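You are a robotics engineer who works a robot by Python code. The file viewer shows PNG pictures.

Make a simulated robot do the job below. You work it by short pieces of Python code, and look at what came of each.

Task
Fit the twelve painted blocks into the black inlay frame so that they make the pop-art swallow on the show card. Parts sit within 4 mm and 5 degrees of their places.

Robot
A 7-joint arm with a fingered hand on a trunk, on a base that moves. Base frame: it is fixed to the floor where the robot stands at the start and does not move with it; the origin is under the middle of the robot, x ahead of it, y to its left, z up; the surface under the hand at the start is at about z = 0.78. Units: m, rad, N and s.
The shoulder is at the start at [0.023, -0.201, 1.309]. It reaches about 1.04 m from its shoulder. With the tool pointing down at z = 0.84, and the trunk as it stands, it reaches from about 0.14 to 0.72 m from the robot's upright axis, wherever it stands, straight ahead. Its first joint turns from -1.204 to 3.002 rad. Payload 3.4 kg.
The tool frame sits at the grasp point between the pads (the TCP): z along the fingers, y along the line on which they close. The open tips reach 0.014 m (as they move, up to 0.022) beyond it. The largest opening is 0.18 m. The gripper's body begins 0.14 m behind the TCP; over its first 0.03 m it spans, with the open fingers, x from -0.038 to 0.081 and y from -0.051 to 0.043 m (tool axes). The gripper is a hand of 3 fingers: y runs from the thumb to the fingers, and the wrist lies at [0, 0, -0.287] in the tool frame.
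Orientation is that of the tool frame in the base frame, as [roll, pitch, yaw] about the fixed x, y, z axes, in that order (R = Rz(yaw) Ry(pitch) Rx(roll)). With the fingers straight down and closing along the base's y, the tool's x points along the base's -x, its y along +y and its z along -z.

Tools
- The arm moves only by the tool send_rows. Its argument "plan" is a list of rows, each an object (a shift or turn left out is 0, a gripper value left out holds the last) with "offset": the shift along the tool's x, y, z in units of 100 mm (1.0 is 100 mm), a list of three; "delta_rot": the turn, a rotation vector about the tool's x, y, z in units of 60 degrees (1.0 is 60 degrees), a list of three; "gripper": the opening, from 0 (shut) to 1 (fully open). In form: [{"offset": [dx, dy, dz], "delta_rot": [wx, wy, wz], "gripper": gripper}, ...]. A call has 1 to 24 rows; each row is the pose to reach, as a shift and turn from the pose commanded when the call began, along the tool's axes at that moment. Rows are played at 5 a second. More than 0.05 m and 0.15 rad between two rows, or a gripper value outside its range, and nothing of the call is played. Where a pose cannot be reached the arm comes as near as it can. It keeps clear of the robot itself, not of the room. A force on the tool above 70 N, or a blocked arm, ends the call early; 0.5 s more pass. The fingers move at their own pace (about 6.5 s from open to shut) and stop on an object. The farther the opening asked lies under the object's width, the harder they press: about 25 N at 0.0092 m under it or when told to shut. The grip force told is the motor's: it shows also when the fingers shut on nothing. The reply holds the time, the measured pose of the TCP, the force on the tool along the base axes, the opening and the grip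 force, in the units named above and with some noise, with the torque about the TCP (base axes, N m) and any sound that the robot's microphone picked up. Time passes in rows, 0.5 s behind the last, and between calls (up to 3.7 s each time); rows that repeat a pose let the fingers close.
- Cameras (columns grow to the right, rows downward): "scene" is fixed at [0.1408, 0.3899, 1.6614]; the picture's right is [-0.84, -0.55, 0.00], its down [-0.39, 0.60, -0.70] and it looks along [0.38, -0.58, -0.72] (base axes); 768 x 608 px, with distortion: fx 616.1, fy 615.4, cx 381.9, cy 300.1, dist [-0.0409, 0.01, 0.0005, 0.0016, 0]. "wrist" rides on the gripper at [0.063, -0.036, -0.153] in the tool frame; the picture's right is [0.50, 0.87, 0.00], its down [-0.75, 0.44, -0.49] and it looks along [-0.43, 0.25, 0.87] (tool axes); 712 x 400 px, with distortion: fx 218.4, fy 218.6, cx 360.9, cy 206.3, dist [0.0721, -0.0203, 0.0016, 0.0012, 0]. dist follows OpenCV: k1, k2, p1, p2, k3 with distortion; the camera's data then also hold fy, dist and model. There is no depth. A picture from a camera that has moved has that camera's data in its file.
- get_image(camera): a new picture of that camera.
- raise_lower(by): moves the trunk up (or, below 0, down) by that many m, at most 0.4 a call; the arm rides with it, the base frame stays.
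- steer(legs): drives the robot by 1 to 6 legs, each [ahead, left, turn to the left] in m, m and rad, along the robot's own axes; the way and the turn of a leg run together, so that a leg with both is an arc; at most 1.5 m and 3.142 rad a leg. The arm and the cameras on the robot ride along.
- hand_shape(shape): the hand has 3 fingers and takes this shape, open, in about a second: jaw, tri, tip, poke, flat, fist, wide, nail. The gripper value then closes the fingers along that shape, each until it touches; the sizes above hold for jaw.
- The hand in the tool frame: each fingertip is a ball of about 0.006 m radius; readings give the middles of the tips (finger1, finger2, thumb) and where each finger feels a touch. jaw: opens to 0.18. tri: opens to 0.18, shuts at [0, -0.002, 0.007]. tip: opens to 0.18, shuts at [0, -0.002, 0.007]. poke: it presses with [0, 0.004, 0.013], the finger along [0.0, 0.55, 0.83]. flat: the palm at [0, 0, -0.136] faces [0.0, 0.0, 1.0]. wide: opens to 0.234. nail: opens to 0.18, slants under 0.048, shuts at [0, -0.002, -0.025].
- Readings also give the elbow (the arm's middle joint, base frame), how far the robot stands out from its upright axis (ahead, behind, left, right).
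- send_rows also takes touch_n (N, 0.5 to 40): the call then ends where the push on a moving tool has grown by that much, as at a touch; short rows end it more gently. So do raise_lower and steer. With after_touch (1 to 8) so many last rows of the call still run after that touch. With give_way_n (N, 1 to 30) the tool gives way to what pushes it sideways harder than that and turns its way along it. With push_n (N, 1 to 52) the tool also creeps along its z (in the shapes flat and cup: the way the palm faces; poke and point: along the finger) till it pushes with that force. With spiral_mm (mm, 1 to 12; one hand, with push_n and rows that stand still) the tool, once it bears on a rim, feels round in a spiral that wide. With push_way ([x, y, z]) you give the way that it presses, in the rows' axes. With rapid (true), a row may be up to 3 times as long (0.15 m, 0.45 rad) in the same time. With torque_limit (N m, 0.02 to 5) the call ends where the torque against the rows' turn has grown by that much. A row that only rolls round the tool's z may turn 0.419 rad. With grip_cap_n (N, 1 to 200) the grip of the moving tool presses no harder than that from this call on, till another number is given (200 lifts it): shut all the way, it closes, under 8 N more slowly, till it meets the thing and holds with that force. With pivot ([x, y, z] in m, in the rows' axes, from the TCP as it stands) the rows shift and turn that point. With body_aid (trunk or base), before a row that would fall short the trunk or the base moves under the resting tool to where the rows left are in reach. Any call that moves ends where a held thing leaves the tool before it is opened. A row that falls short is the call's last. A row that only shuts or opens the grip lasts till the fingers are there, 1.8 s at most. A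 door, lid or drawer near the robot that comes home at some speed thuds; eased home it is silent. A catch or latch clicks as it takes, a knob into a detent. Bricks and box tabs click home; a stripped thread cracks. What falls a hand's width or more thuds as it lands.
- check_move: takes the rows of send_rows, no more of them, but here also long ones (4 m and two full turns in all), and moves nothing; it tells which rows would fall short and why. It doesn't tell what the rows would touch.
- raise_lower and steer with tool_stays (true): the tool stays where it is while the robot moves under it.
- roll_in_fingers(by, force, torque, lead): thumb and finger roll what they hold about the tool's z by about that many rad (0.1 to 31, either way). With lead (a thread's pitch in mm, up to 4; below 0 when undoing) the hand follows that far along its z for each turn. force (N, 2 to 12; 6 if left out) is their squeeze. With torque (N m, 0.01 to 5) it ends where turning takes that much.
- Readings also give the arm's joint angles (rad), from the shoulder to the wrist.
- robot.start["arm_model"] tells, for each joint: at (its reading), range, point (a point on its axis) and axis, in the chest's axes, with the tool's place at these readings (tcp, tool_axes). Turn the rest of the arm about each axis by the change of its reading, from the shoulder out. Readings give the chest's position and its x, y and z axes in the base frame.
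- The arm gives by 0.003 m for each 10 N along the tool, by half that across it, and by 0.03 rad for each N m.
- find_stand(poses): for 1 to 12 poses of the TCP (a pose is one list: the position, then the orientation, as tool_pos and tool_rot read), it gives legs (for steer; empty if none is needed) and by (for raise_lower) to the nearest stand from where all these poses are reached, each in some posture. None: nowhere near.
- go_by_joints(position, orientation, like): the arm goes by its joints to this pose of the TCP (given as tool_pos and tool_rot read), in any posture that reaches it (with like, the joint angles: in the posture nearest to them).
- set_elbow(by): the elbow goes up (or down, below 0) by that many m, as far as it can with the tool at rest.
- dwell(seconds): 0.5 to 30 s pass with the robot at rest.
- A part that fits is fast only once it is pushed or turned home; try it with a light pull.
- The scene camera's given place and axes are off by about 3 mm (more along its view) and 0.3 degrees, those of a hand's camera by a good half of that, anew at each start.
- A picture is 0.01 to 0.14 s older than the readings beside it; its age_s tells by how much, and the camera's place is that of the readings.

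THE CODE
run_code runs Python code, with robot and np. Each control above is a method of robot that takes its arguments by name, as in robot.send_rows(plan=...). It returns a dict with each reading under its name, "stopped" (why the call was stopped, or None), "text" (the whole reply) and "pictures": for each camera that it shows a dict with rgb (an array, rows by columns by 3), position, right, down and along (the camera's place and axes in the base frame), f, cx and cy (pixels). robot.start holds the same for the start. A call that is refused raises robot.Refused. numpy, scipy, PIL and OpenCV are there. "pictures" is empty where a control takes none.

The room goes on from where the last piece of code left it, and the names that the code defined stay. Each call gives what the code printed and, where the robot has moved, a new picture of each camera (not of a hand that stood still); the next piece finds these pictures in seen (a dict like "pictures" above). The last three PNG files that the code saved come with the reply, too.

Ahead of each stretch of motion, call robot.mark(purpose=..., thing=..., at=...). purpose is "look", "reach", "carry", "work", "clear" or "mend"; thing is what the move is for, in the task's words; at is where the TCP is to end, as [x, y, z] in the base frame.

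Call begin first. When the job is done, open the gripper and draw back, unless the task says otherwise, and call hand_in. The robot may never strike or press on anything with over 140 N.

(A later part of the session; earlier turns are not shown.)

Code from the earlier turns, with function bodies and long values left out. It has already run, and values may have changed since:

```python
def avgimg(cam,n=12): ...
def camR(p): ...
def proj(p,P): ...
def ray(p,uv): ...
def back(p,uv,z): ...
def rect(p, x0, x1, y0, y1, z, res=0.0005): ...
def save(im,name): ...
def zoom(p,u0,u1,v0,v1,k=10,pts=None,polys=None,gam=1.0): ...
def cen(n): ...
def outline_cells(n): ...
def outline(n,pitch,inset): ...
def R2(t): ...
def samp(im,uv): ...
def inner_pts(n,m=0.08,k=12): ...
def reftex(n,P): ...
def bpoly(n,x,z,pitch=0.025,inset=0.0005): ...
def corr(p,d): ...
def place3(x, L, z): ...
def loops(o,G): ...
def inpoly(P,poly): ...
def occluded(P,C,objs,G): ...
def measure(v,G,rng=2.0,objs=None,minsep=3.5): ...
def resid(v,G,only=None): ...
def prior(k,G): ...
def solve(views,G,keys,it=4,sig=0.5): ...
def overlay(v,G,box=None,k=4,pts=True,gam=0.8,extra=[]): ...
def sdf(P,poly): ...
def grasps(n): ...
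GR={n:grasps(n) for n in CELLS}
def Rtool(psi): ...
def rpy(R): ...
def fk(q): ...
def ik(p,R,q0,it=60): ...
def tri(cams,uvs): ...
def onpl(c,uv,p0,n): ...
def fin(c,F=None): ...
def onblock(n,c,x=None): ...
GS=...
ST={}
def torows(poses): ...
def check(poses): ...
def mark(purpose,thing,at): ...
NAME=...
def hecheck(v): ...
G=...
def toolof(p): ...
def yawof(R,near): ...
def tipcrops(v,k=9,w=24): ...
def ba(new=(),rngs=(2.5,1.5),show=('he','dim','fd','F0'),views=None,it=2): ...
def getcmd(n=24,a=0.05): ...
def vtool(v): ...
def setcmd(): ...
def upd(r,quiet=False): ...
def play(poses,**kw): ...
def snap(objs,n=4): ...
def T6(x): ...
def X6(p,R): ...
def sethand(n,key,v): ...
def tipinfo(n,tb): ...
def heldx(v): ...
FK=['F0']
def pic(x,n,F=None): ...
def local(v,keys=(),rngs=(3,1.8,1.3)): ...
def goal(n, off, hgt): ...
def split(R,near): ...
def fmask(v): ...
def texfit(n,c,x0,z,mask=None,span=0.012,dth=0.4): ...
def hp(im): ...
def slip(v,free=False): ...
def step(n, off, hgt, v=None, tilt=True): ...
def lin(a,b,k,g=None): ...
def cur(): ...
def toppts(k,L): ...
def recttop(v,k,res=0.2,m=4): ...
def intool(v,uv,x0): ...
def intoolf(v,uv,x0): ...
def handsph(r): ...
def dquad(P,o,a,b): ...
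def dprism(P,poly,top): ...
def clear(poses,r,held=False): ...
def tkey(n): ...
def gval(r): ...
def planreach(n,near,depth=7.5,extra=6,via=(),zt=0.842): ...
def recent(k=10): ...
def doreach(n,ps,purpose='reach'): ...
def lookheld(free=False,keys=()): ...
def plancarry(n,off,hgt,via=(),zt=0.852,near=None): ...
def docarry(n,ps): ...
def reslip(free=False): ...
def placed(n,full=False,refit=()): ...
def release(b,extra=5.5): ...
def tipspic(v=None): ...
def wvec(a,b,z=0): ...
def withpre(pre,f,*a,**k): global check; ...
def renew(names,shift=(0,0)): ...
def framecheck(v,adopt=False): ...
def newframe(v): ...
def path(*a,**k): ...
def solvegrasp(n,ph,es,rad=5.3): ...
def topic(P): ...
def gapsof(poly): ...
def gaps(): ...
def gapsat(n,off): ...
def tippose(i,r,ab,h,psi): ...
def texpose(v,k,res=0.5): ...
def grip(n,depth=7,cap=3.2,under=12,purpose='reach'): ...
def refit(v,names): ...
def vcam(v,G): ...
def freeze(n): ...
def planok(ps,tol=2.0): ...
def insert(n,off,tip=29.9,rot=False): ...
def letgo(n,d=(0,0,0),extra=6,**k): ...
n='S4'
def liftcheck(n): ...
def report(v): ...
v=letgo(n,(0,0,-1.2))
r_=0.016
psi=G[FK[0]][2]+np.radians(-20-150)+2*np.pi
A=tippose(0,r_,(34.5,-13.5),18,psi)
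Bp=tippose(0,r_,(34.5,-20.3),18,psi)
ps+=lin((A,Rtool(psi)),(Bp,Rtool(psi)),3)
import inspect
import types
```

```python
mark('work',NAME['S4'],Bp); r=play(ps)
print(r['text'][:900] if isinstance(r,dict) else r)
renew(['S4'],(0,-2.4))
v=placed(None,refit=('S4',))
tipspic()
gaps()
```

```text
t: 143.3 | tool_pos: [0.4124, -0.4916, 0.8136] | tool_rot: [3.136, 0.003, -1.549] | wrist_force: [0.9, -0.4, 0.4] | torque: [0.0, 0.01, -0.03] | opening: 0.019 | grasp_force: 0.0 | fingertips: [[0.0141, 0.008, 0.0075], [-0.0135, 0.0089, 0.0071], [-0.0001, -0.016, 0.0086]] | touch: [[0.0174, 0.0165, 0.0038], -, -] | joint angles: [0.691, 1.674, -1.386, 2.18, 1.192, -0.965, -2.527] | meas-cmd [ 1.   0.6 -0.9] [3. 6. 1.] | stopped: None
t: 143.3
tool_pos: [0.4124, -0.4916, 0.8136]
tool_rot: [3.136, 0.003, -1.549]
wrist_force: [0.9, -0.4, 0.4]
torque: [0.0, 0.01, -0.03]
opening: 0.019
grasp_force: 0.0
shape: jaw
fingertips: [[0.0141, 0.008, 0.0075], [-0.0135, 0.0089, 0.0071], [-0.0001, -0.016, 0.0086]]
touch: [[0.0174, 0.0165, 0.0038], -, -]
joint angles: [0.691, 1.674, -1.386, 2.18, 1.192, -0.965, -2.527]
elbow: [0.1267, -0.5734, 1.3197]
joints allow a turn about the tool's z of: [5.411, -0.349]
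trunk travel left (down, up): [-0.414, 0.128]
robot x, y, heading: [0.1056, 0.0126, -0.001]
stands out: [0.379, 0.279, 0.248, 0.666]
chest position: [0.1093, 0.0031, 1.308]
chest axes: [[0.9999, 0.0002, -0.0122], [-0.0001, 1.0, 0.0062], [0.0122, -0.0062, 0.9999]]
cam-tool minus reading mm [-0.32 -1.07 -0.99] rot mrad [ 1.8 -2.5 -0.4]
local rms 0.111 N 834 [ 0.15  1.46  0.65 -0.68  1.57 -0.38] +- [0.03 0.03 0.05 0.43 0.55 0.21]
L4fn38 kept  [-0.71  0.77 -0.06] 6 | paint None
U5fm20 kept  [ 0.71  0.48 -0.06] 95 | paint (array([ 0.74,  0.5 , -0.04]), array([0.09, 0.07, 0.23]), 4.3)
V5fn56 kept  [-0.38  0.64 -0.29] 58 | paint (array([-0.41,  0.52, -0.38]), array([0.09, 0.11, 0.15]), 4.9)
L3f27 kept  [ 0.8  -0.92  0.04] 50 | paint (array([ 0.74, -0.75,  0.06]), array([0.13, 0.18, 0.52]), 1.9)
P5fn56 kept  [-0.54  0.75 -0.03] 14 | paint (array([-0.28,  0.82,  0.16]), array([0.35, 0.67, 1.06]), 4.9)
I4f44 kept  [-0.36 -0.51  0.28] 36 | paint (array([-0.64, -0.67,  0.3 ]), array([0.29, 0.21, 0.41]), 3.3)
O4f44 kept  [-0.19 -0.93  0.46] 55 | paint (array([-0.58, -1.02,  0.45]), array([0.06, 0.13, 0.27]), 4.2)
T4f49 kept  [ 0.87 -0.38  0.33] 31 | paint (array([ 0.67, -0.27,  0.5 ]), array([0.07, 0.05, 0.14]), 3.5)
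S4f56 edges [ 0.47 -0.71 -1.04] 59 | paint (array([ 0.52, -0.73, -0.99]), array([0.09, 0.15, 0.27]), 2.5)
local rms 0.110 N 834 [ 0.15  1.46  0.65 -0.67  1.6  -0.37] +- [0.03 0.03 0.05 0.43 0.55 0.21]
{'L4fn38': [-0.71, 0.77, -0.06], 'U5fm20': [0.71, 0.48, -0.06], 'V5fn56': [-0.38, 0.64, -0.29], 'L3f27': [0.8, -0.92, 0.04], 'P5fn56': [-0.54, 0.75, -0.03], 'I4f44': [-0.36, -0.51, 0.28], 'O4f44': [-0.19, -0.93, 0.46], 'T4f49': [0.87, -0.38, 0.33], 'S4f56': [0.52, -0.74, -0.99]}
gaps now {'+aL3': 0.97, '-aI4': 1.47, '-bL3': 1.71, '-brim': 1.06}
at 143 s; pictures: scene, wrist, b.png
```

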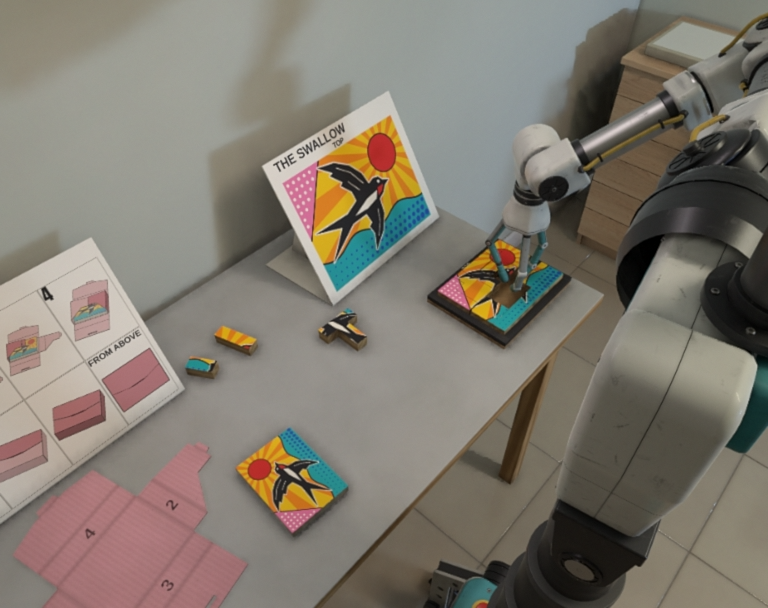

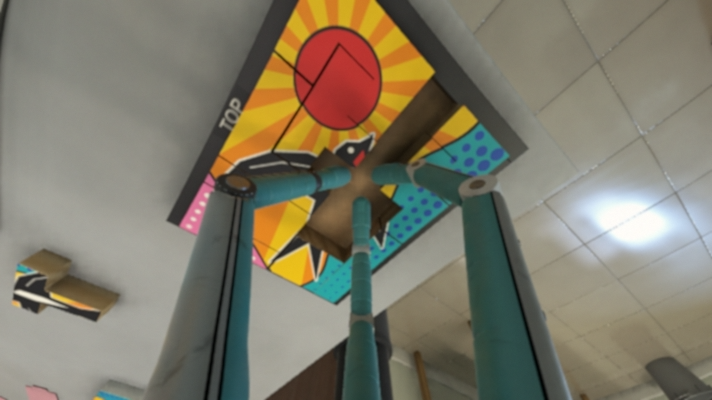

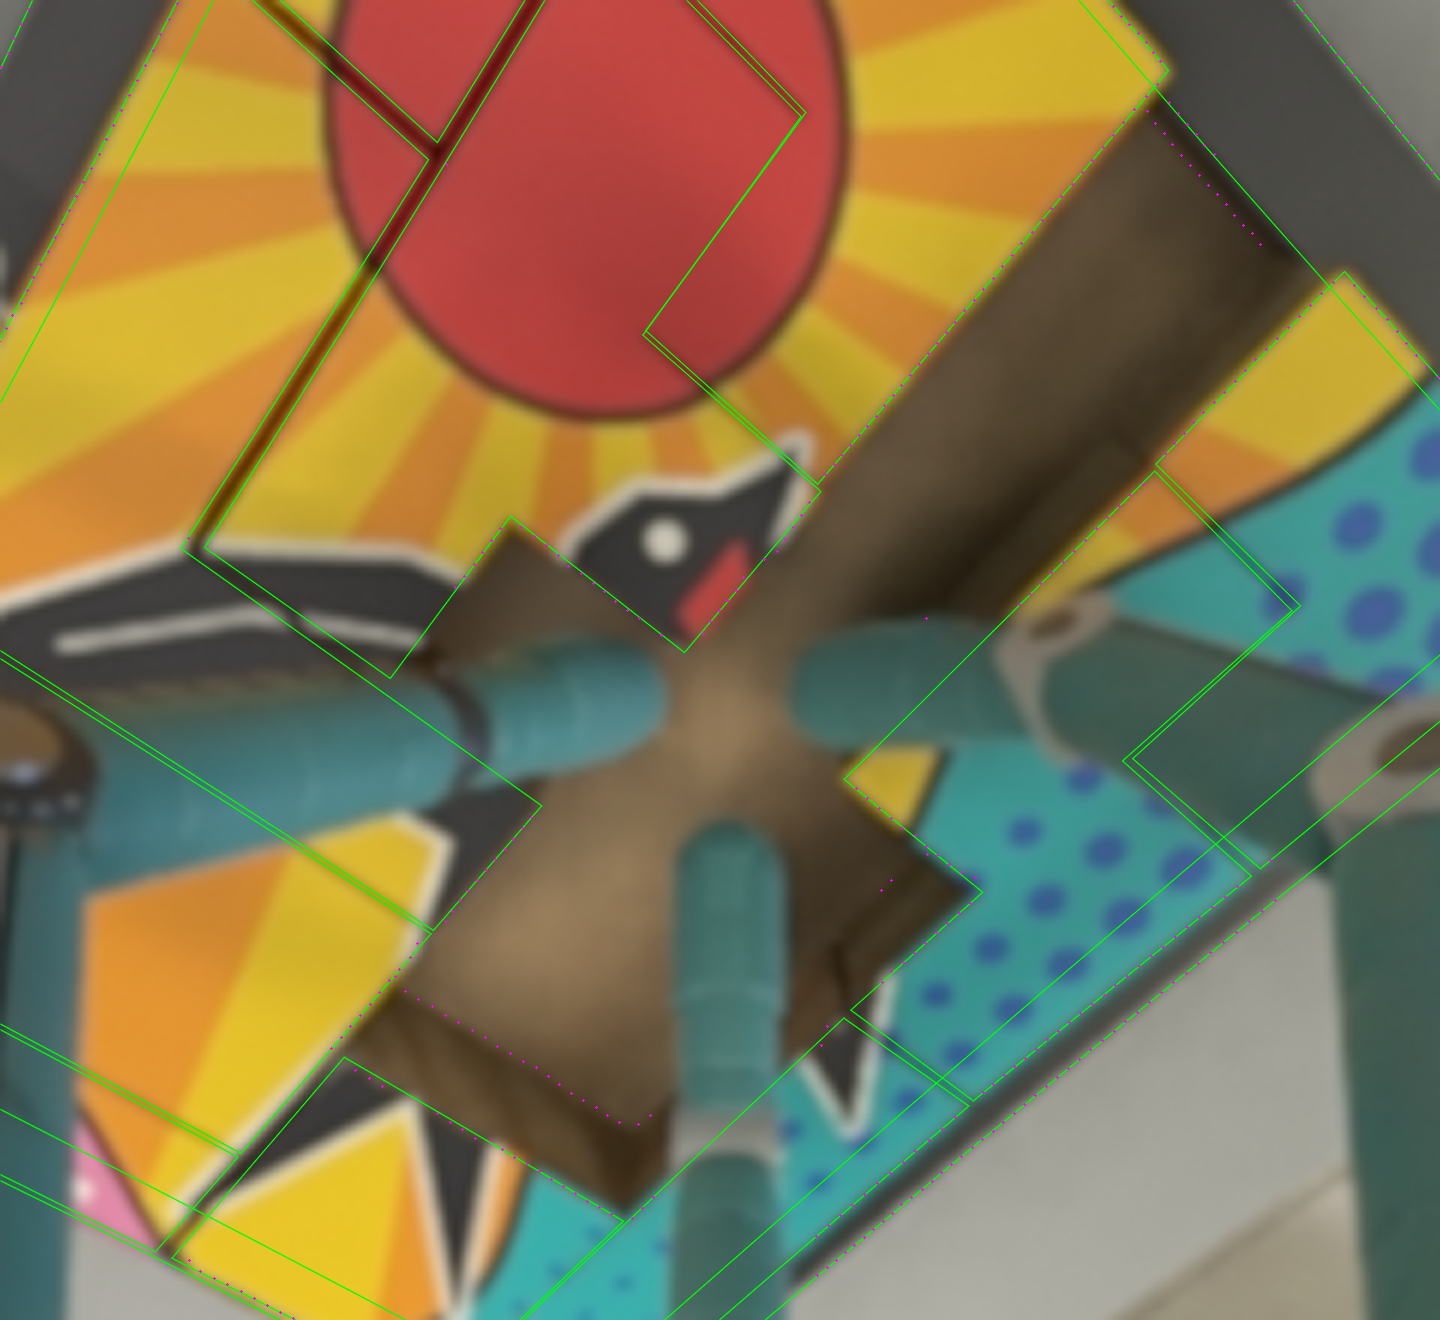

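```python
framecheck(v)
for off in [(0,-0.6,0),(0.3,-0.4,0),(0.4,-0.4,0.1)]:
    print(off,gapsat('I3',off))
for off in [(0,-0.3,0),(-0.2,-0.3,0.3)]:
    print(off,gapsat('D2',off))
for off in [(0,0,0),(0.2,0.2,0)]:
    print(off,gapsat('T5',off))
for n in ['I3','D2','T5']:
    print(n,tkey(n),G[tkey(n)], 'cen',cen(n))
    for g in GR[n][:8]: print('   ',g)
```

```text
, 30.]), 'mg': np.float64(12.599999999999996), 'need': {'S4', 'U5', 'L3'}, 'es': (1, 2, 0), 'tips': array([[109.6   , -13.    ],
       [ 77.3839,   5.6   ],
       [ 77.3839, -31.6   ]]), 'com': np.float64(23.12256998614592)}
    {'ph': 3, 'c': array([ 88.1226, -12.4372]), 'r': np.float64(21.506904478979223), 'off': array([ 3., 33., 27.]), 'mg': np.float64(10.911623382400458), 'need': {'S4', 'U5', 'L3'}, 'es': (1, 2, 0), 'tips': array([[109.6   , -11.3116],
       [ 76.4091,   5.6   ],
       [ 78.3586, -31.6   ]]), 'com': np.float64(23.129418017563697)}
    {'ph': 6, 'c': array([ 88.1226, -11.8713]), 'r': np.float64(21.595733702676245), 'off': array([ 6., 36., 24.]), 'mg': np.float64(9.213946714382674), 'need': {'S4', 'U5', 'L3'}, 'es': (1, 2, 0), 'tips': array([[109.6   ,  -9.6139],
       [ 75.4289,   5.6   ],
       [ 79.3388, -31.6   ]]), 'com': np.float64(23.150100891863143)}
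    {'ph': 9, 'c': array([ 88.1226, -11.2992]), 'r': np.float64(21.7451488805798), 'off': array([ 9., 39., 21.]), 'mg': np.float64(7.497463901469494), 'need': {'S4', 'U5', 'L3'}, 'es': (1, 2, 0), 'tips': array([[109.6   ,  -7.8975],
       [ 74.4379,   5.6   ],
       [ 80.3298, -31.6   ]]), 'com': np.float64(23.18504081781745)}
    {'ph': 12, 'c': array([ 88.1226, -10.7174]), 'r': np.float64(21.957248576535616), 'off': array([12., 42., 18.]), 'mg': np.float64(5.752246984119964), 'need': {'S4', 'U5', 'L3'}, 'es': (1, 2, 0), 'tips': array([[109.6   ,  -6.1522],
       [ 73.4303,   5.6   ],
       [ 81.3374, -31.6   ]]), 'com': np.float64(23.234961459558292)}
    {'ph': 15, 'c': array([ 88.1226, -10.1226]), 'r': np.float64(22.235071709767727), 'off': array([15., 45., 15.]), 'mg': np.float64(3.9677099584377657), 'need': {'S4', 'U5', 'L3'}, 'es': (1, 2, 0), 'tips': array([[109.6   ,  -4.3677],
       [ 72.4   ,   5.6   ],
       [ 82.3677, -31.6   ]]), 'com': np.float64(23.300919429259533)}
    {'ph': 18, 'c': array([88.1226, -9.5108]), 'r': np.float64(22.58270633328873), 'off': array([18., 48., 12.]), 'mg': np.float64(2.1323399460525465), 'need': {'S4', 'U5', 'L3'}, 'es': (1, 2, 0), 'tips': array([[109.6   ,  -2.5323],
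       [ 71.3403,   5.6   ],
       [ 83.4274, -31.6   ]]), 'com': np.float64(23.384351586009515)}
    {'ph': 42, 'c': array([41.8774, -9.5108]), 'r': np.float64(22.58270633328873), 'off': array([48., 18., 12.]), 'mg': np.float64(2.1323399460525403), 'need': {'S4', 'T4', 'U5', 'T5'}, 'es': (2, 3, 0), 'tips': array([[ 58.6597,   5.6   ],
       [ 20.4   ,  -2.5323],
       [ 46.5726, -31.6   ]]), 'com': np.float64(23.38435158600952)}
D2 D2t [ 0.784  -0.0012 -2.7603] cen [-1.  -1.5]
    {'ph': 0, 'c': array([-15.8774, -39.    ]), 'r': np.float64(21.477430013854082), 'off': array([ 0., 30., 30.]), 'mg': np.float64(12.600000000000001), 'need': {'I4', 'T5'}, 'es': (1, 2, 0), 'tips': array([[  5.6   , -39.    ],
       [-26.6161, -20.4   ],
       [-26.6161, -57.6   ]]), 'com': np.float64(10.122569986145919)}
    {'ph': 3, 'c': array([-15.8774, -38.4372]), 'r': np.float64(21.506904478979223), 'off': array([ 3., 33., 27.]), 'mg': np.float64(10.911623382400457), 'need': {'I4', 'T5'}, 'es': (1, 2, 0), 'tips': array([[  5.6   , -37.3116],
       [-27.5909, -20.4   ],
       [-25.6414, -57.6   ]]), 'com': np.float64(10.138202907389765)}
    {'ph': 6, 'c': array([-15.8774, -37.8713]), 'r': np.float64(21.595733702676245), 'off': array([ 6., 36., 24.]), 'mg': np.float64(9.213946714382672), 'need': {'I4', 'T5'}, 'es': (1, 2, 0), 'tips': array([[  5.6   , -35.6139],
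       [-28.5711, -20.4   ],
       [-24.6612, -57.6   ]]), 'com': np.float64(10.185300764515938)}
    {'ph': 9, 'c': array([-15.8774, -37.2992]), 'r': np.float64(21.7451488805798), 'off': array([ 9., 39., 21.]), 'mg': np.float64(7.497463901469487), 'need': {'I4', 'T5'}, 'es': (1, 2, 0), 'tips': array([[  5.6   , -33.8975],
       [-29.5621, -20.4   ],
       [-23.6702, -57.6   ]]), 'com': np.float64(10.264467744801355)}
    {'ph': 12, 'c': array([-15.8774, -36.7174]), 'r': np.float64(21.957248576535616), 'off': array([12., 42., 18.]), 'mg': np.float64(5.752246984119964), 'need': {'I4', 'T5'}, 'es': (1, 2, 0), 'tips': array([[  5.6   , -32.1522],
       [-30.5697, -20.4   ],
       [-22.6626, -57.6   ]]), 'com': np.float64(10.376734283355528)}
    {'ph': 15, 'c': array([-15.8774, -36.1226]), 'r': np.float64(22.235071709767727), 'off': array([15., 45., 15.]), 'mg': np.float64(3.9677099584377657), 'need': {'I4', 'T5'}, 'es': (1, 2, 0), 'tips': array([[  5.6   , -30.3677],
       [-31.6   , -20.4   ],
       [-21.6323, -57.6   ]]), 'com': np.float64(10.523593806730217)}
    {'ph': 18, 'c': array([-15.8774, -35.5108]), 'r': np.float64(22.58270633328873), 'off': array([18., 48., 12.]), 'mg': np.float64(2.1323399460525465), 'need': {'I4', 'T5'}, 'es': (1, 2, 0), 'tips': array([[  5.6   , -28.5323],
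       [-32.6597, -20.4   ],
       [-20.5726, -57.6   ]]), 'com': np.float64(10.70705746030682)}
    {'ph': 42, 'c': array([-36.1226, -35.5108]), 'r': np.float64(22.58270633328873), 'off': array([48., 18., 12.]), 'mg': np.float64(2.132339946052543), 'need': {'I4', 'O4', 'T5'}, 'es': (2, 3, 0), 'tips': array([[-19.3403, -20.4   ],
       [-57.6   , -28.5323],
       [-31.4274, -57.6   ]]), 'com': np.float64(10.707057460306817)}
T5 T5t [ 0.6255 -0.2127 -0.1746] cen [-0.1 -0.5]
    {'ph': 0, 'c': array([  6.8   , -10.1226]), 'r': np.float64(24.800000000000004), 'off': array([ 0., 60., 30.]), 'mg': np.float64(14.245139972291845), 'need': {'D2', 'I3', 'V5'}, 'es': (3, 5, 0), 'tips': array([[ 31.6   , -10.1226],
       [ -5.6   ,  11.3549],
       [ -5.6   , -31.6   ]]), 'com': np.float64(9.83054441445784)}
    {'ph': 0, 'c': array([  6.8   , -15.8774]), 'r': np.float64(24.799999999999994), 'off': array([ 0., 30., 60.]), 'mg': np.float64(14.24513997229186), 'need': {'D2', 'I3', 'V5'}, 'es': (3, 6, 1), 'tips': array([[ 31.6   , -15.8774],
       [ -5.6   ,   5.6   ],
       [ -5.6   , -37.3549]]), 'com': np.float64(9.83054441445785)}
    {'ph': 3, 'c': array([  6.0262, -15.8774]), 'r': np.float64(25.60889917297266), 'off': array([ 3., 33., 63.]), 'mg': np.float64(12.904873745745185), 'need': {'D2', 'I3', 'V5'}, 'es': (3, 6, 1), 'tips': array([[ 31.6   , -14.5372],
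       [ -7.9214,   5.6   ],
       [ -5.6   , -38.6951]]), 'com': np.float64(9.093452425619489)}
    {'ph': 42, 'c': array([-36.1226,  -9.5108]), 'r': np.float64(22.58270633328873), 'off': array([48., 18., 12.]), 'mg': np.float64(2.1323399460525403), 'need': {'P5', 'O4', 'D2', 'V5'}, 'es': (6, 7, 0), 'tips': array([[-19.3403,   5.6   ],
       [-57.6   ,  -2.5323],
       [-31.4274, -31.6   ]]), 'com': np.float64(33.703669752861344)}
    {'ph': 45, 'c': array([-36.1226, -10.1226]), 'r': np.float64(22.235071709767727), 'off': array([45., 15., 15.]), 'mg': np.float64(3.9677099584377578), 'need': {'P5', 'O4', 'D2', 'V5'}, 'es': (6, 7, 0), 'tips': array([[-20.4   ,   5.6   ],
       [-57.6   ,  -4.3677],
       [-30.3677, -31.6   ]]), 'com': np.float64(33.64583632428654)}
    {'ph': 48, 'c': array([-36.1226, -10.7174]), 'r': np.float64(21.957248576535612), 'off': array([42., 12., 18.]), 'mg': np.float64(5.752246984119963), 'need': {'P5', 'O4', 'D2', 'V5'}, 'es': (6, 7, 0), 'tips': array([[-21.4303,   5.6   ],
       [-57.6   ,  -6.1522],
       [-29.3374, -31.6   ]]), 'com': np.float64(33.600191811044695)}
    {'ph': 51, 'c': array([-36.1226, -11.2992]), 'r': np.float64(21.7451488805798), 'off': array([39.,  9., 21.]), 'mg': np.float64(7.4974639014694855), 'need': {'P5', 'O4', 'D2', 'V5'}, 'es': (6, 7, 0), 'tips': array([[-22.4379,   5.6   ],
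       [-57.6   ,  -7.8975],
       [-28.3298, -31.6   ]]), 'com': np.float64(33.56569042095956)}
    {'ph': 54, 'c': array([-36.1226, -11.8713]), 'r': np.float64(21.59573370267624), 'off': array([36.,  6., 24.]), 'mg': np.float64(9.213946714382663), 'need': {'P5', 'O4', 'D2', 'V5'}, 'es': (6, 7, 0), 'tips': array([[-23.4289,   5.6   ],
       [-57.6   ,  -9.6139],
       [-27.3388, -31.6   ]]), 'com': np.float64(33.541565661359314)}
at 143 s; pictures: none, as the robot has not moved
```

```python
framecheck(v)
for off in [(0,-0.6,0),(0.3,-0.4,0),(0.4,-0.4,0.1)]:
    print(off,gapsat('I3',off))
for off in [(0,-0.3,0),(-0.2,-0.3,0.3)]:
    print(off,gapsat('D2',off))
for off in [(0,0,0),(0.2,0.2,0)]:
    print(off,gapsat('T5',off))
for n in ['I3','D2']:
    print(n,tkey(n),G[tkey(n)], 'cen',cen(n))
    seen_=set()
    for g in GR[n]:
        if g['ph']%15==0: print('   ',g['ph'],np.round(g['c'],1),round(g['r'],1),g['off'],round(g['mg'],1),g['es'],round(g['com'],1))
```

```text
frame moved [ 0.01 -0.4   0.8 ] +- [0.34 0.39 1.18] 0.09388381180786028 {'L4fn38': [-0.36, 0.91, 0.15], 'U5fm20': [0.71, 0.42, -0.03], 'V5fn56': [0.22, 0.57, -0.37], 'L3f27': [0.73, -0.81, 0.12], 'P5fn56': [-0.92, 0.71, -0.02], 'I4f44': [0.56, -0.56, 0.27], 'O4f44': [-0.13, -0.88, 0.32], 'T4f49': [0.76, -0.47, -0.0], 'S4f56': [0.53, -0.75, -1.01]}
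(0, -0.6, 0) {'+arim': 0.97, '+bT4': 0.91, '+bU5': 1.81, '-bL3': 1.06, '-bS4': 0.69}
(0.3, -0.4, 0) {'+arim': 0.67, '+bT4': 0.71, '+bU5': 1.61, '-bL3': 1.26, '-bS4': 0.89}
(0.4, -0.4, 0.1) {'+arim': 0.54, '+bT4': 0.78, '+bU5': 1.54, '-bL3': 1.31, '-bS4': 0.82}
(0, -0.3, 0) {'-aO4': 0.76, '-bI4': 0.72}
(-0.2, -0.3, 0.3) {'-aO4': 0.62, '-bI4': 0.84}
(0, 0, 0) {'+aS4': 1.31, '+aT4': 1.67, '+bP5': 1.49, '+bT4': 0.17, '+bV5': 1.41, '-aO4': 0.97, '-aV5': 1.28, '-bS4': 0.84}
(0.2, 0.2, 0) {'+aS4': 1.11, '+aT4': 1.47, '+bP5': 1.29, '+bT4': -0.03, '+bV5': 1.21, '-aO4': 1.17, '-aV5': 1.48, '-bS4': 1.04}
I3 I3t [ 0.7767 -0.0817  0.1315] cen [ 2.5 -0.5]
    0 [ 88.1 -13. ] 21.5 [ 0. 30. 30.] 12.6 (1, 2, 0) 23.1
    15 [ 88.1 -10.1] 22.2 [15. 45. 15.] 4.0 (1, 2, 0) 23.3
    45 [ 41.9 -10.1] 22.2 [45. 15. 15.] 4.0 (2, 3, 0) 23.3
    60 [ 41.9 -13. ] 21.5 [30.  0. 30.] 12.6 (2, 3, 0) 23.1
    75 [ 41.9 -15.9] 22.2 [15. 15. 45.] 4.0 (2, 3, 0) 23.3
    105 [ 88.1 -15.9] 22.2 [15. 45. 15.] 4.0 (2, 0, 1) 23.3
D2 D2t [ 0.784  -0.0012 -2.7603] cen [-1.  -1.5]
    0 [-15.9 -39. ] 21.5 [ 0. 30. 30.] 12.6 (1, 2, 0) 10.1
    15 [-15.9 -36.1] 22.2 [15. 45. 15.] 4.0 (1, 2, 0) 10.5
    45 [-36.1 -36.1] 22.2 [45. 15. 15.] 4.0 (2, 3, 0) 10.5
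    60 [-36.1 -39. ] 21.5 [30.  0. 30.] 12.6 (2, 3, 0) 10.1
    75 [-36.1 -41.9] 22.2 [15. 15. 45.] 4.0 (2, 3, 0) 10.5
    105 [-15.9 -41.9] 22.2 [15. 45. 15.] 4.0 (2, 0, 1) 10.5
at 143 s; pictures: none, as the robot has not moved
```

```python
p0,R0=cur()
print(tipspic(v))
for db in [6,8,9,10,11,12,13]:
    print(db, clear([(p0+wvec(-2,db,0),R0,None)],16))
```

```text
[[ 33.6283 -19.6267  17.4586]
 [  6.6093 -25.322   17.9772]
 [ 15.4581   1.5243  16.3054]]
clearance mm {}
6 0.030205191828239893
clearance mm {}
8 0.030205191828239893
clearance mm {}
9 0.030205191828239893
clearance mm {}
10 0.030205191828239893
clearance mm {}
11 0.030205191828239893
clearance mm {}
12 0.030205191828239893
clearance mm {}
13 0.030205191828239893
at 143 s; pictures: none, as the robot has not moved
```

```python
import dis
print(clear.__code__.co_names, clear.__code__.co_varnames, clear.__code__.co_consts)
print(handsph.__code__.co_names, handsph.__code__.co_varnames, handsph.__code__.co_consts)
H=handsph(0.016); print([np.shape(h) for h in H] if isinstance(H,tuple) else np.shape(H))
print(gval(0.016),gval(16))
for db in [6,8,9,10,11,12,13]:
    print(db, clear([(p0+wvec(-2,db,0),R0,None)],0.016))
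```

```text
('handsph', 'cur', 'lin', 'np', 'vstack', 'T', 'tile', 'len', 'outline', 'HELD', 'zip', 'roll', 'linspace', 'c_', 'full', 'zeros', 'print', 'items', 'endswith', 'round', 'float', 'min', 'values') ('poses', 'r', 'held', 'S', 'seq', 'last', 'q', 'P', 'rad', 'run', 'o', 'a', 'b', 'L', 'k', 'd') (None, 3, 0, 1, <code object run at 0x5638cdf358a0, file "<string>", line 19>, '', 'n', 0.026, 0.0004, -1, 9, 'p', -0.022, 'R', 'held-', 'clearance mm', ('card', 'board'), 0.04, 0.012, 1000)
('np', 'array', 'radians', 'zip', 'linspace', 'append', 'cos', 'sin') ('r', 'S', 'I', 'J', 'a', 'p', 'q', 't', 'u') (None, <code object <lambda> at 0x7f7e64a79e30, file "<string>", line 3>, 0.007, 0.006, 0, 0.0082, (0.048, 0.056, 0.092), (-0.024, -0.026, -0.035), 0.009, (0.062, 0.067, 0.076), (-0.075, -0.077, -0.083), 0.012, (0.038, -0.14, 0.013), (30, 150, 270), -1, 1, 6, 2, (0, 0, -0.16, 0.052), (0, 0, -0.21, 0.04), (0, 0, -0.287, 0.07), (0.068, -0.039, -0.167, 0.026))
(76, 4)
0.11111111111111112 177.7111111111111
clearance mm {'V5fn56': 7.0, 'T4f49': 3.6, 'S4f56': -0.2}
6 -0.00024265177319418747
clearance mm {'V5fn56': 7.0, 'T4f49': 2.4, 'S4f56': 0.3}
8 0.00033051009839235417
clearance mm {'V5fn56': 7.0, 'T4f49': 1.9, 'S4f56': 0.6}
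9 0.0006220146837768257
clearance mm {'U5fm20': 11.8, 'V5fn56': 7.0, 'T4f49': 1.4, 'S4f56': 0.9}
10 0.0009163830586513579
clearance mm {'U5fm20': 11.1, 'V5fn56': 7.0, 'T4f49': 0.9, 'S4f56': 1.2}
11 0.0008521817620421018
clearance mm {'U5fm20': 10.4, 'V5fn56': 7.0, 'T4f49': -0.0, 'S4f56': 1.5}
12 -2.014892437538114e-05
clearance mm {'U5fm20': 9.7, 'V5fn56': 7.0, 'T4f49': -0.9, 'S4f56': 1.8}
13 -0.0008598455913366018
at 143 s; pictures: none, as the robot has not moved
```

```python
Bp=p0+wvec(-2,13.6,0)
ps=[(p0+wvec(-1,6,0),R0,None),(p0+wvec(-2,10.5,0),R0,None),(p0+wvec(-2,12.2,0),R0,None),(Bp,R0,None)]
mark('work',NAME['T4'],Bp); r=play(ps,touch_n=2.6)
renew(['T4'],(0,0.8))
v=placed(None,refit=('T4',))
print(tipspic(v))
```

```text
t: 144.7 | tool_pos: [0.4248, -0.4925, 0.8141] | tool_rot: [3.135, 0.004, -1.548] | wrist_force: [0.0, 0.8, 0.1] | torque: [0.0, 0.0, 0.04] | opening: 0.019 | grasp_force: 0.1 | fingertips: [[0.0141, 0.008, 0.0075], [-0.0135, 0.0089, 0.0071], [-0.0001, -0.016, 0.0086]] | joint angles: [0.702, 1.646, -1.365, 2.154, 1.211, -0.993, -2.538] | meas-cmd [-0.4 -0.2 -0.4] [4. 7. 2.] | stopped: None
cam-tool minus reading mm [ 0.63  0.49 -1.05] rot mrad [ 0.8 -2.5 -3. ]
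local rms 0.123 N 784 [0.02 0.81 0.46 0.   1.57 0.28] +- [0.03 0.03 0.05 0.47 0.58 0.24]
L4fn38 kept  [-0.71  0.77 -0.06] 3 | paint (array([-0.69,  0.94, -0.4 ]), array([0.43, 0.66, 0.88]), 5.4)
U5fm20 kept  [ 0.71  0.48 -0.06] 108 | paint (array([ 0.73,  0.51, -0.05]), array([0.08, 0.07, 0.22]), 4.0)
V5fn56 kept  [-0.38  0.64 -0.29] 61 | paint (array([-0.4 ,  0.57, -0.32]), array([0.11, 0.1 , 0.16]), 3.0)
L3f27 kept  [ 0.8  -0.92  0.04] 44 | paint (array([ 0.75, -0.75,  0.14]), array([0.18, 0.26, 0.67]), 1.7)
P5fn56 kept  [-0.54  0.75 -0.03] 10 | paint (array([-0.5 ,  0.72, -0.25]), array([0.32, 0.52, 1.02]), 4.5)
I4f44 kept  [-0.36 -0.51  0.28] 42 | paint (array([-0.71, -0.67,  0.25]), array([0.32, 0.18, 0.45]), 4.3)
O4f44 kept  [-0.19 -0.93  0.46] 45 | paint (array([-0.61, -1.01,  0.45]), array([0.07, 0.13, 0.28]), 4.5)
T4f57 edges [0.71 0.06 0.25] 22 | paint (array([ 0.69, -0.27,  0.51]), array([0.07, 0.06, 0.2 ]), 3.6)
S4f56 kept  [ 0.52 -0.74 -0.99] 55 | paint (array([ 0.5 , -0.73, -0.93]), array([0.1 , 0.16, 0.32]), 1.9)
local rms 0.124 N 784 [ 0.02  0.81  0.46 -0.01  1.56  0.28] +- [0.03 0.03 0.05 0.46 0.57 0.24]
{'L4fn38': [-0.71, 0.77, -0.06], 'U5fm20': [0.71, 0.48, -0.06], 'V5fn56': [-0.38, 0.64, -0.29], 'L3f27': [0.8, -0.92, 0.04], 'P5fn56': [-0.54, 0.75, -0.03], 'I4f44': [-0.36, -0.51, 0.28], 'O4f44': [-0.19, -0.93, 0.46], 'T4f57': [0.67, -0.31, 0.42], 'S4f56': [0.52, -0.74, -0.99]}
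[[ 31.5872  -6.586   17.7017]
 [  4.5627 -12.2532  18.2394]
 [ 13.438   14.5823  16.5355]]
at 145 s; pictures: scene, wrist, b.png
```

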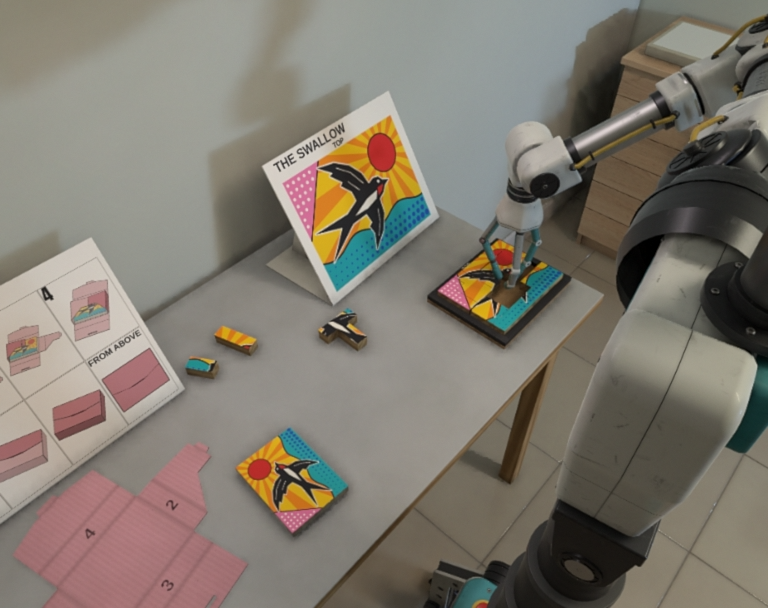

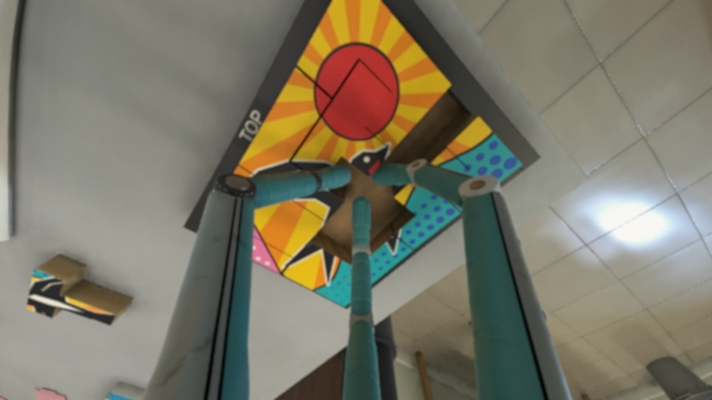

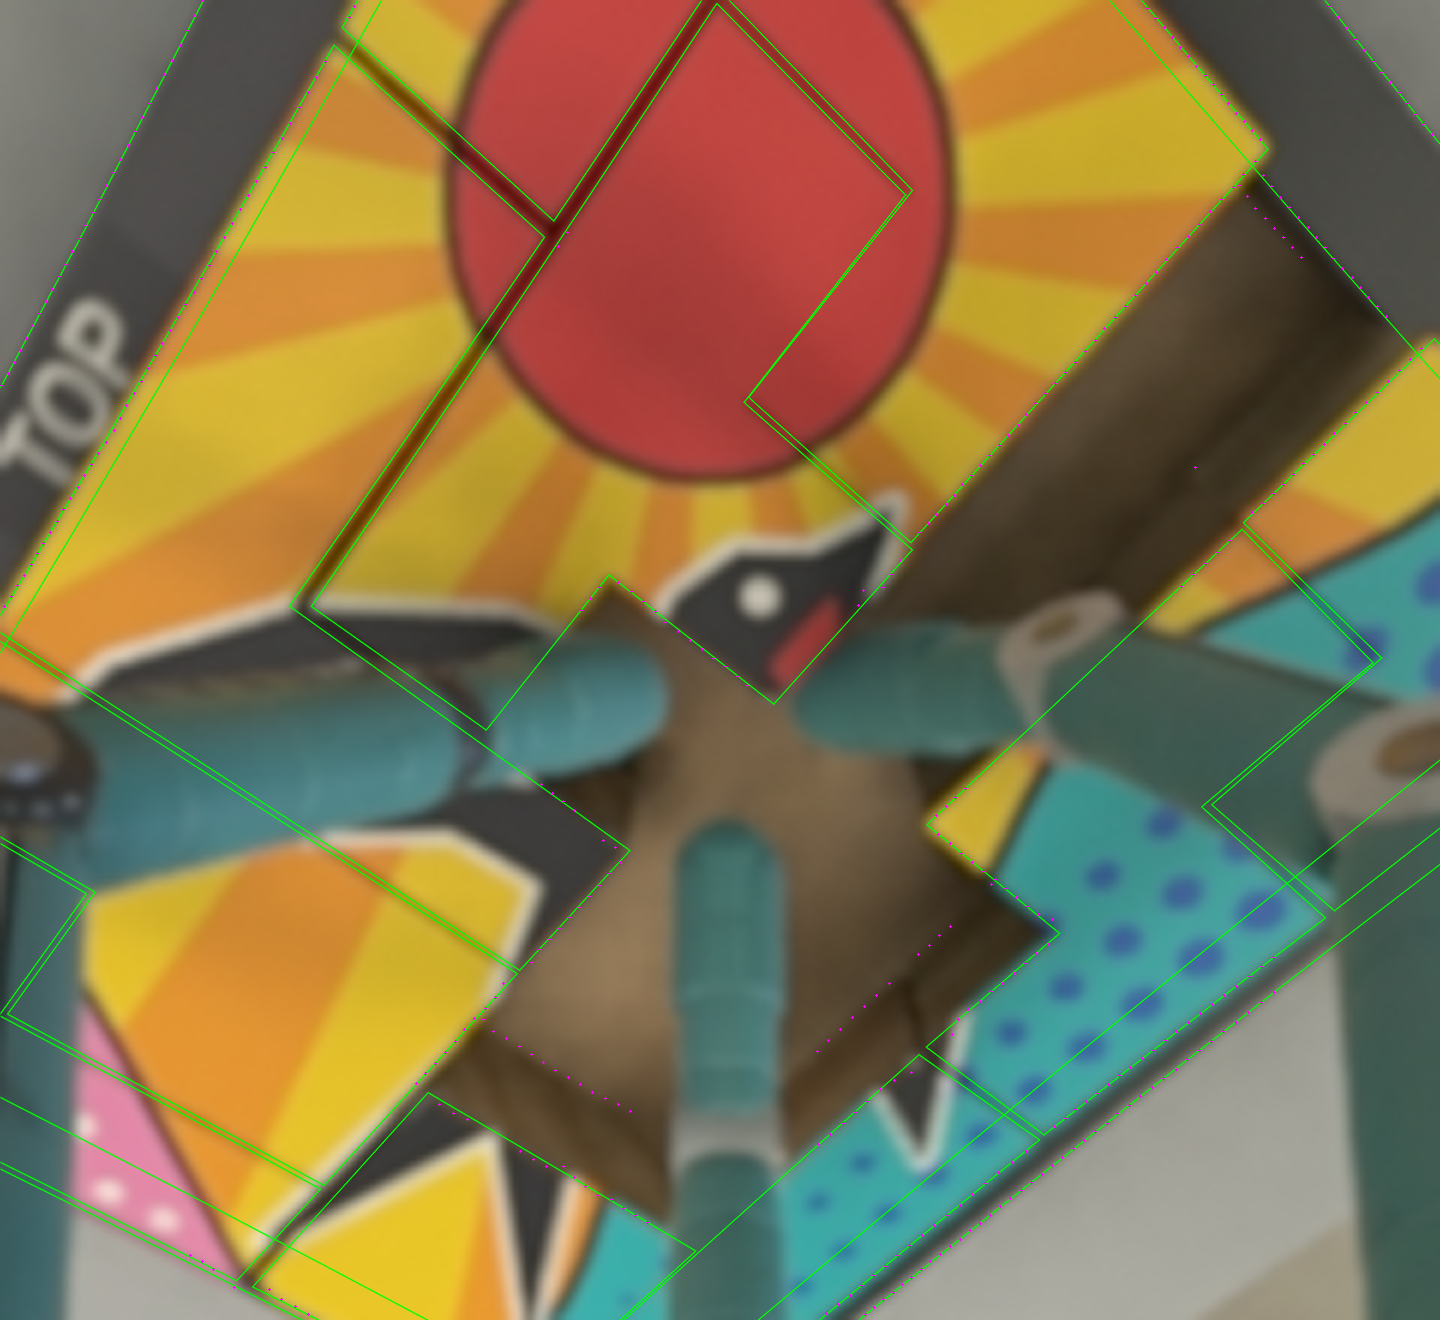

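```python
p0,R0=cur()
Bp=p0+wvec(0,2.5,0)
ps=[(p0+wvec(0,1.3,0),R0,None),(Bp,R0,None)]
mark('work',NAME['T4'],Bp); r=play(ps,touch_n=2.2)
renew(['T4'],(0,0.8))
v=placed(None,refit=('T4',))
print(tipspic(v))
```

```text
t: 145.6 | tool_pos: [0.4272, -0.492, 0.8134] | tool_rot: [3.135, 0.004, -1.548] | wrist_force: [0.1, 0.6, -0.5] | torque: [0.0, 0.0, -0.02] | opening: 0.0193 | grasp_force: 0.1 | fingertips: [[0.0141, 0.008, 0.0075], [-0.0135, 0.0089, 0.0071], [-0.0001, -0.016, 0.0086]] | joint angles: [0.703, 1.641, -1.36, 2.147, 1.216, -0.998, -2.543] | meas-cmd [-0.4  0.7 -1.1] [4. 7. 2.] | stopped: None
cam-tool minus reading mm [ 0.25 -0.82  0.18] rot mrad [ 0.3 -1.  -2.4]
local rms 0.134 N 769 [ 0.7   0.65  0.14 -0.06  0.08 -0.39] +- [0.03 0.03 0.05 0.48 0.58 0.24]
L4fn38 kept  [-0.71  0.77 -0.06] 5 | paint (array([-0.87,  0.86, -0.23]), array([0.35, 0.47, 0.73]), 5.8)
U5fm20 kept  [ 0.71  0.48 -0.06] 111 | paint (array([ 0.73,  0.48, -0.04]), array([0.08, 0.07, 0.23]), 3.8)
V5fn56 kept  [-0.38  0.64 -0.29] 58 | paint (array([-0.34,  0.58, -0.16]), array([0.11, 0.1 , 0.15]), 4.0)
L3f27 kept  [ 0.8  -0.92  0.04] 42 | paint (array([ 0.76, -0.78,  0.05]), array([0.2 , 0.3 , 0.73]), 1.7)
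P5fn56 kept  [-0.54  0.75 -0.03] 10 | paint (array([-0.52,  0.66, -0.37]), array([0.3 , 0.49, 0.99]), 4.3)
I4f44 kept  [-0.36 -0.51  0.28] 43 | paint (array([-0.67, -0.65,  0.23]), array([0.32, 0.18, 0.45]), 4.4)
O4f44 kept  [-0.19 -0.93  0.46] 44 | paint (array([-0.58, -1.07,  0.44]), array([0.07, 0.13, 0.27]), 4.5)
T4f58 edges [0.66 0.75 0.39] 18 | paint (array([ 0.91,  1.45, -0.14]), array([0.07, 0.07, 0.23]), 3.3)
S4f56 kept  [ 0.52 -0.74 -0.99] 53 | paint (array([ 0.55, -0.75, -0.95]), array([0.1 , 0.16, 0.34]), 1.8)
local rms 0.131 N 769 [ 0.71  0.64  0.13  0.03  0.18 -0.4 ] +- [0.03 0.03 0.05 0.47 0.58 0.24]
{'L4fn38': [-0.71, 0.77, -0.06], 'U5fm20': [0.71, 0.48, -0.06], 'V5fn56': [-0.38, 0.64, -0.29], 'L3f27': [0.8, -0.92, 0.04], 'P5fn56': [-0.54, 0.75, -0.03], 'I4f44': [-0.36, -0.51, 0.28], 'O4f44': [-0.19, -0.93, 0.46], 'T4f58': [0.89, 1.41, -0.22], 'S4f56': [0.52, -0.74, -0.99]}
[[32.1379 -3.7563 17.9054]
 [ 5.1129 -9.4225 18.4289]
 [13.9901 17.4125 16.7266]]
at 146 s; pictures: scene, wrist, b.png
```

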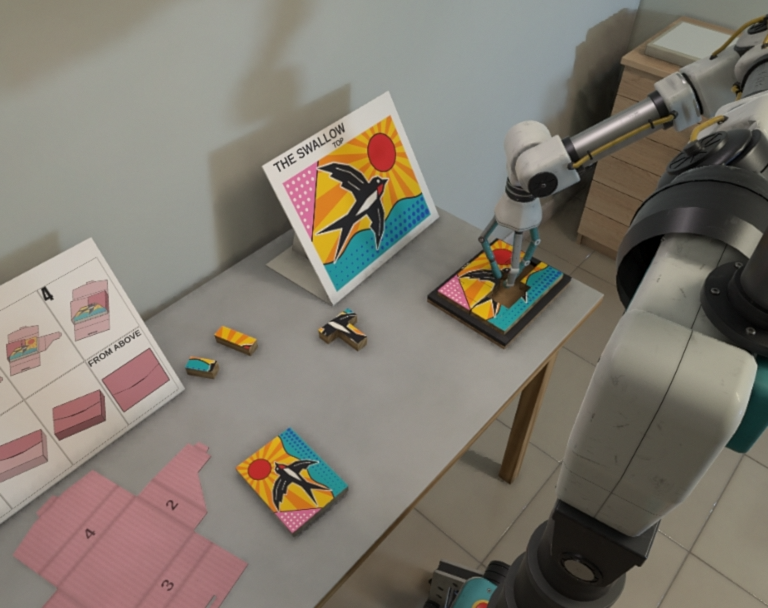

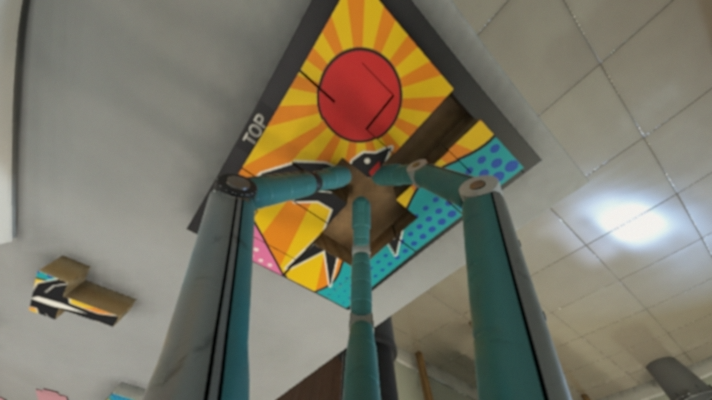

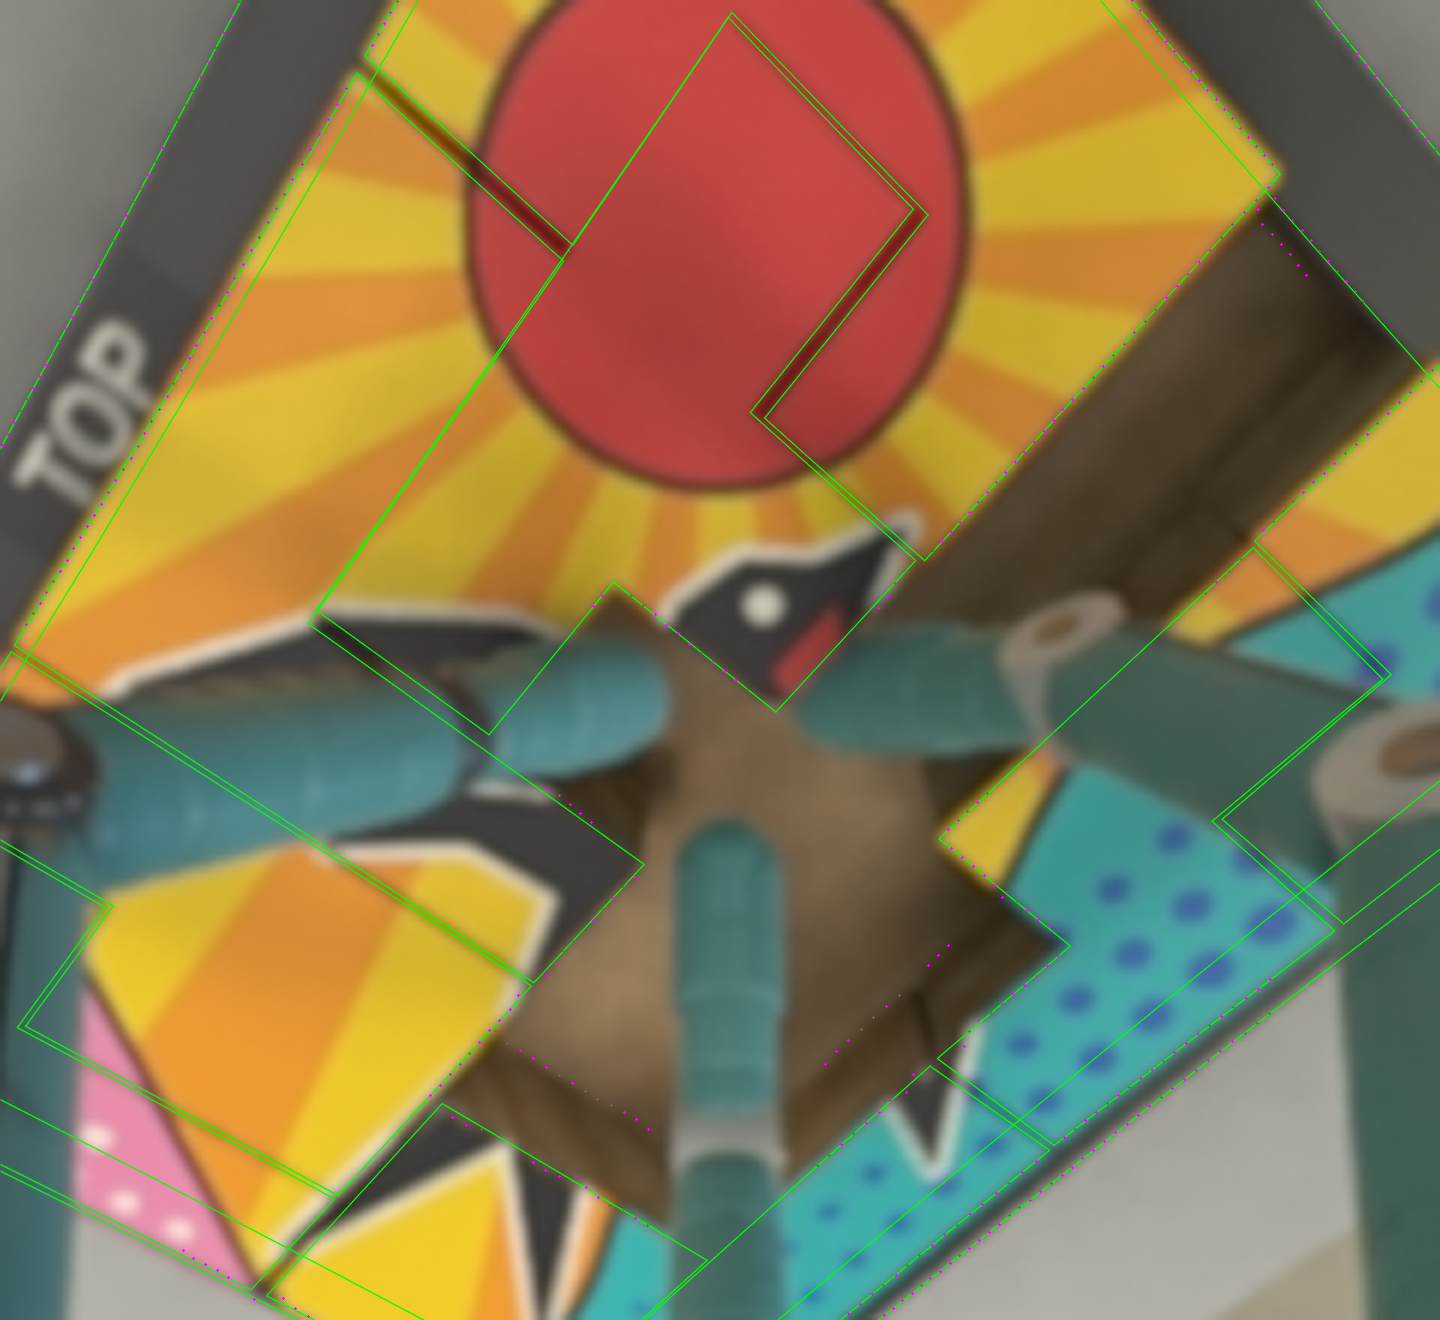

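```python
print(gapsat('I3',(0,-0.1,0)))
for gs,near in [((30,(65,-7.0),24.6),127),((90,(65,-19.0),24.6),67)]:
    GS['I3']=gs
    print('----',gs,near)
    ps=planreach('I3',near,depth=6.3,extra=9,via=[(0.64,-0.2)],zt=0.855,away=(0,-2))
    print(len(ps), clear(ps[4:],0.0336))
    for p in ps[:6]: print(np.round(p[0],4),p[2])
```

```text
{'+arim': 0.97, '+bT4': 2.22, '+bU5': 1.31, '-bL3': 1.56, '-bS4': 1.19}
---- (30, (65, -7.0), 24.6) 127
target [ 0.7759 -0.0757  0.8041] psi 127.5
clearance mm {'I3t': 4.2, 'U5fm20': 5.3, 'V5fn56': 4.5, 'T4f58': -7.3, 'S4f56': 7.9}
22 rows; every row is in reach
fingertips at the last pose, as now bent (base frame): [[0.778, -0.091, 0.796], [0.761, -0.069, 0.796], [0.789, -0.065, 0.796]]
clearance mm {'I3t': 4.2, 'V5fn56': 4.7, 'T4f58': 5.6}
22 0.004181568695826952
[ 0.4274 -0.4926  0.8189] None
[ 0.4269 -0.4926  0.8292] None
[ 0.4272 -0.4909  0.8452] 0.30666666666666675
[ 0.4376 -0.4761  0.855 ] 0.30666666666666675
[ 0.454  -0.4536  0.855 ] 0.30666666666666675
[ 0.474  -0.4265  0.855 ] 0.30666666666666675
---- (90, (65, -19.0), 24.6) 67
target [ 0.7774 -0.0876  0.8041] psi 67.5
clearance mm {'I3t': 4.2, 'U5fm20': 5.3, 'V5fn56': 4.5, 'T4f58': -7.3, 'S4f56': 7.9}
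22 rows; every row is in reach
fingertips at the last pose, as now bent (base frame): [[0.765, -0.097, 0.796], [0.775, -0.071, 0.796], [0.792, -0.093, 0.796]]
clearance mm {'I3t': 4.2, 'V5fn56': 4.7, 'T4f58': 5.2}
22 0.004181568695826952
[ 0.4274 -0.4926  0.8189] None
[ 0.4269 -0.4926  0.829 ] None
[ 0.4272 -0.4911  0.8448] 0.30666666666666675
[ 0.4371 -0.4767  0.855 ] 0.30666666666666675
[ 0.4533 -0.4546  0.855 ] 0.30666666666666675
[ 0.473  -0.4278  0.855 ] 0.30666666666666675
at 146 s; pictures: scene, wrist
```

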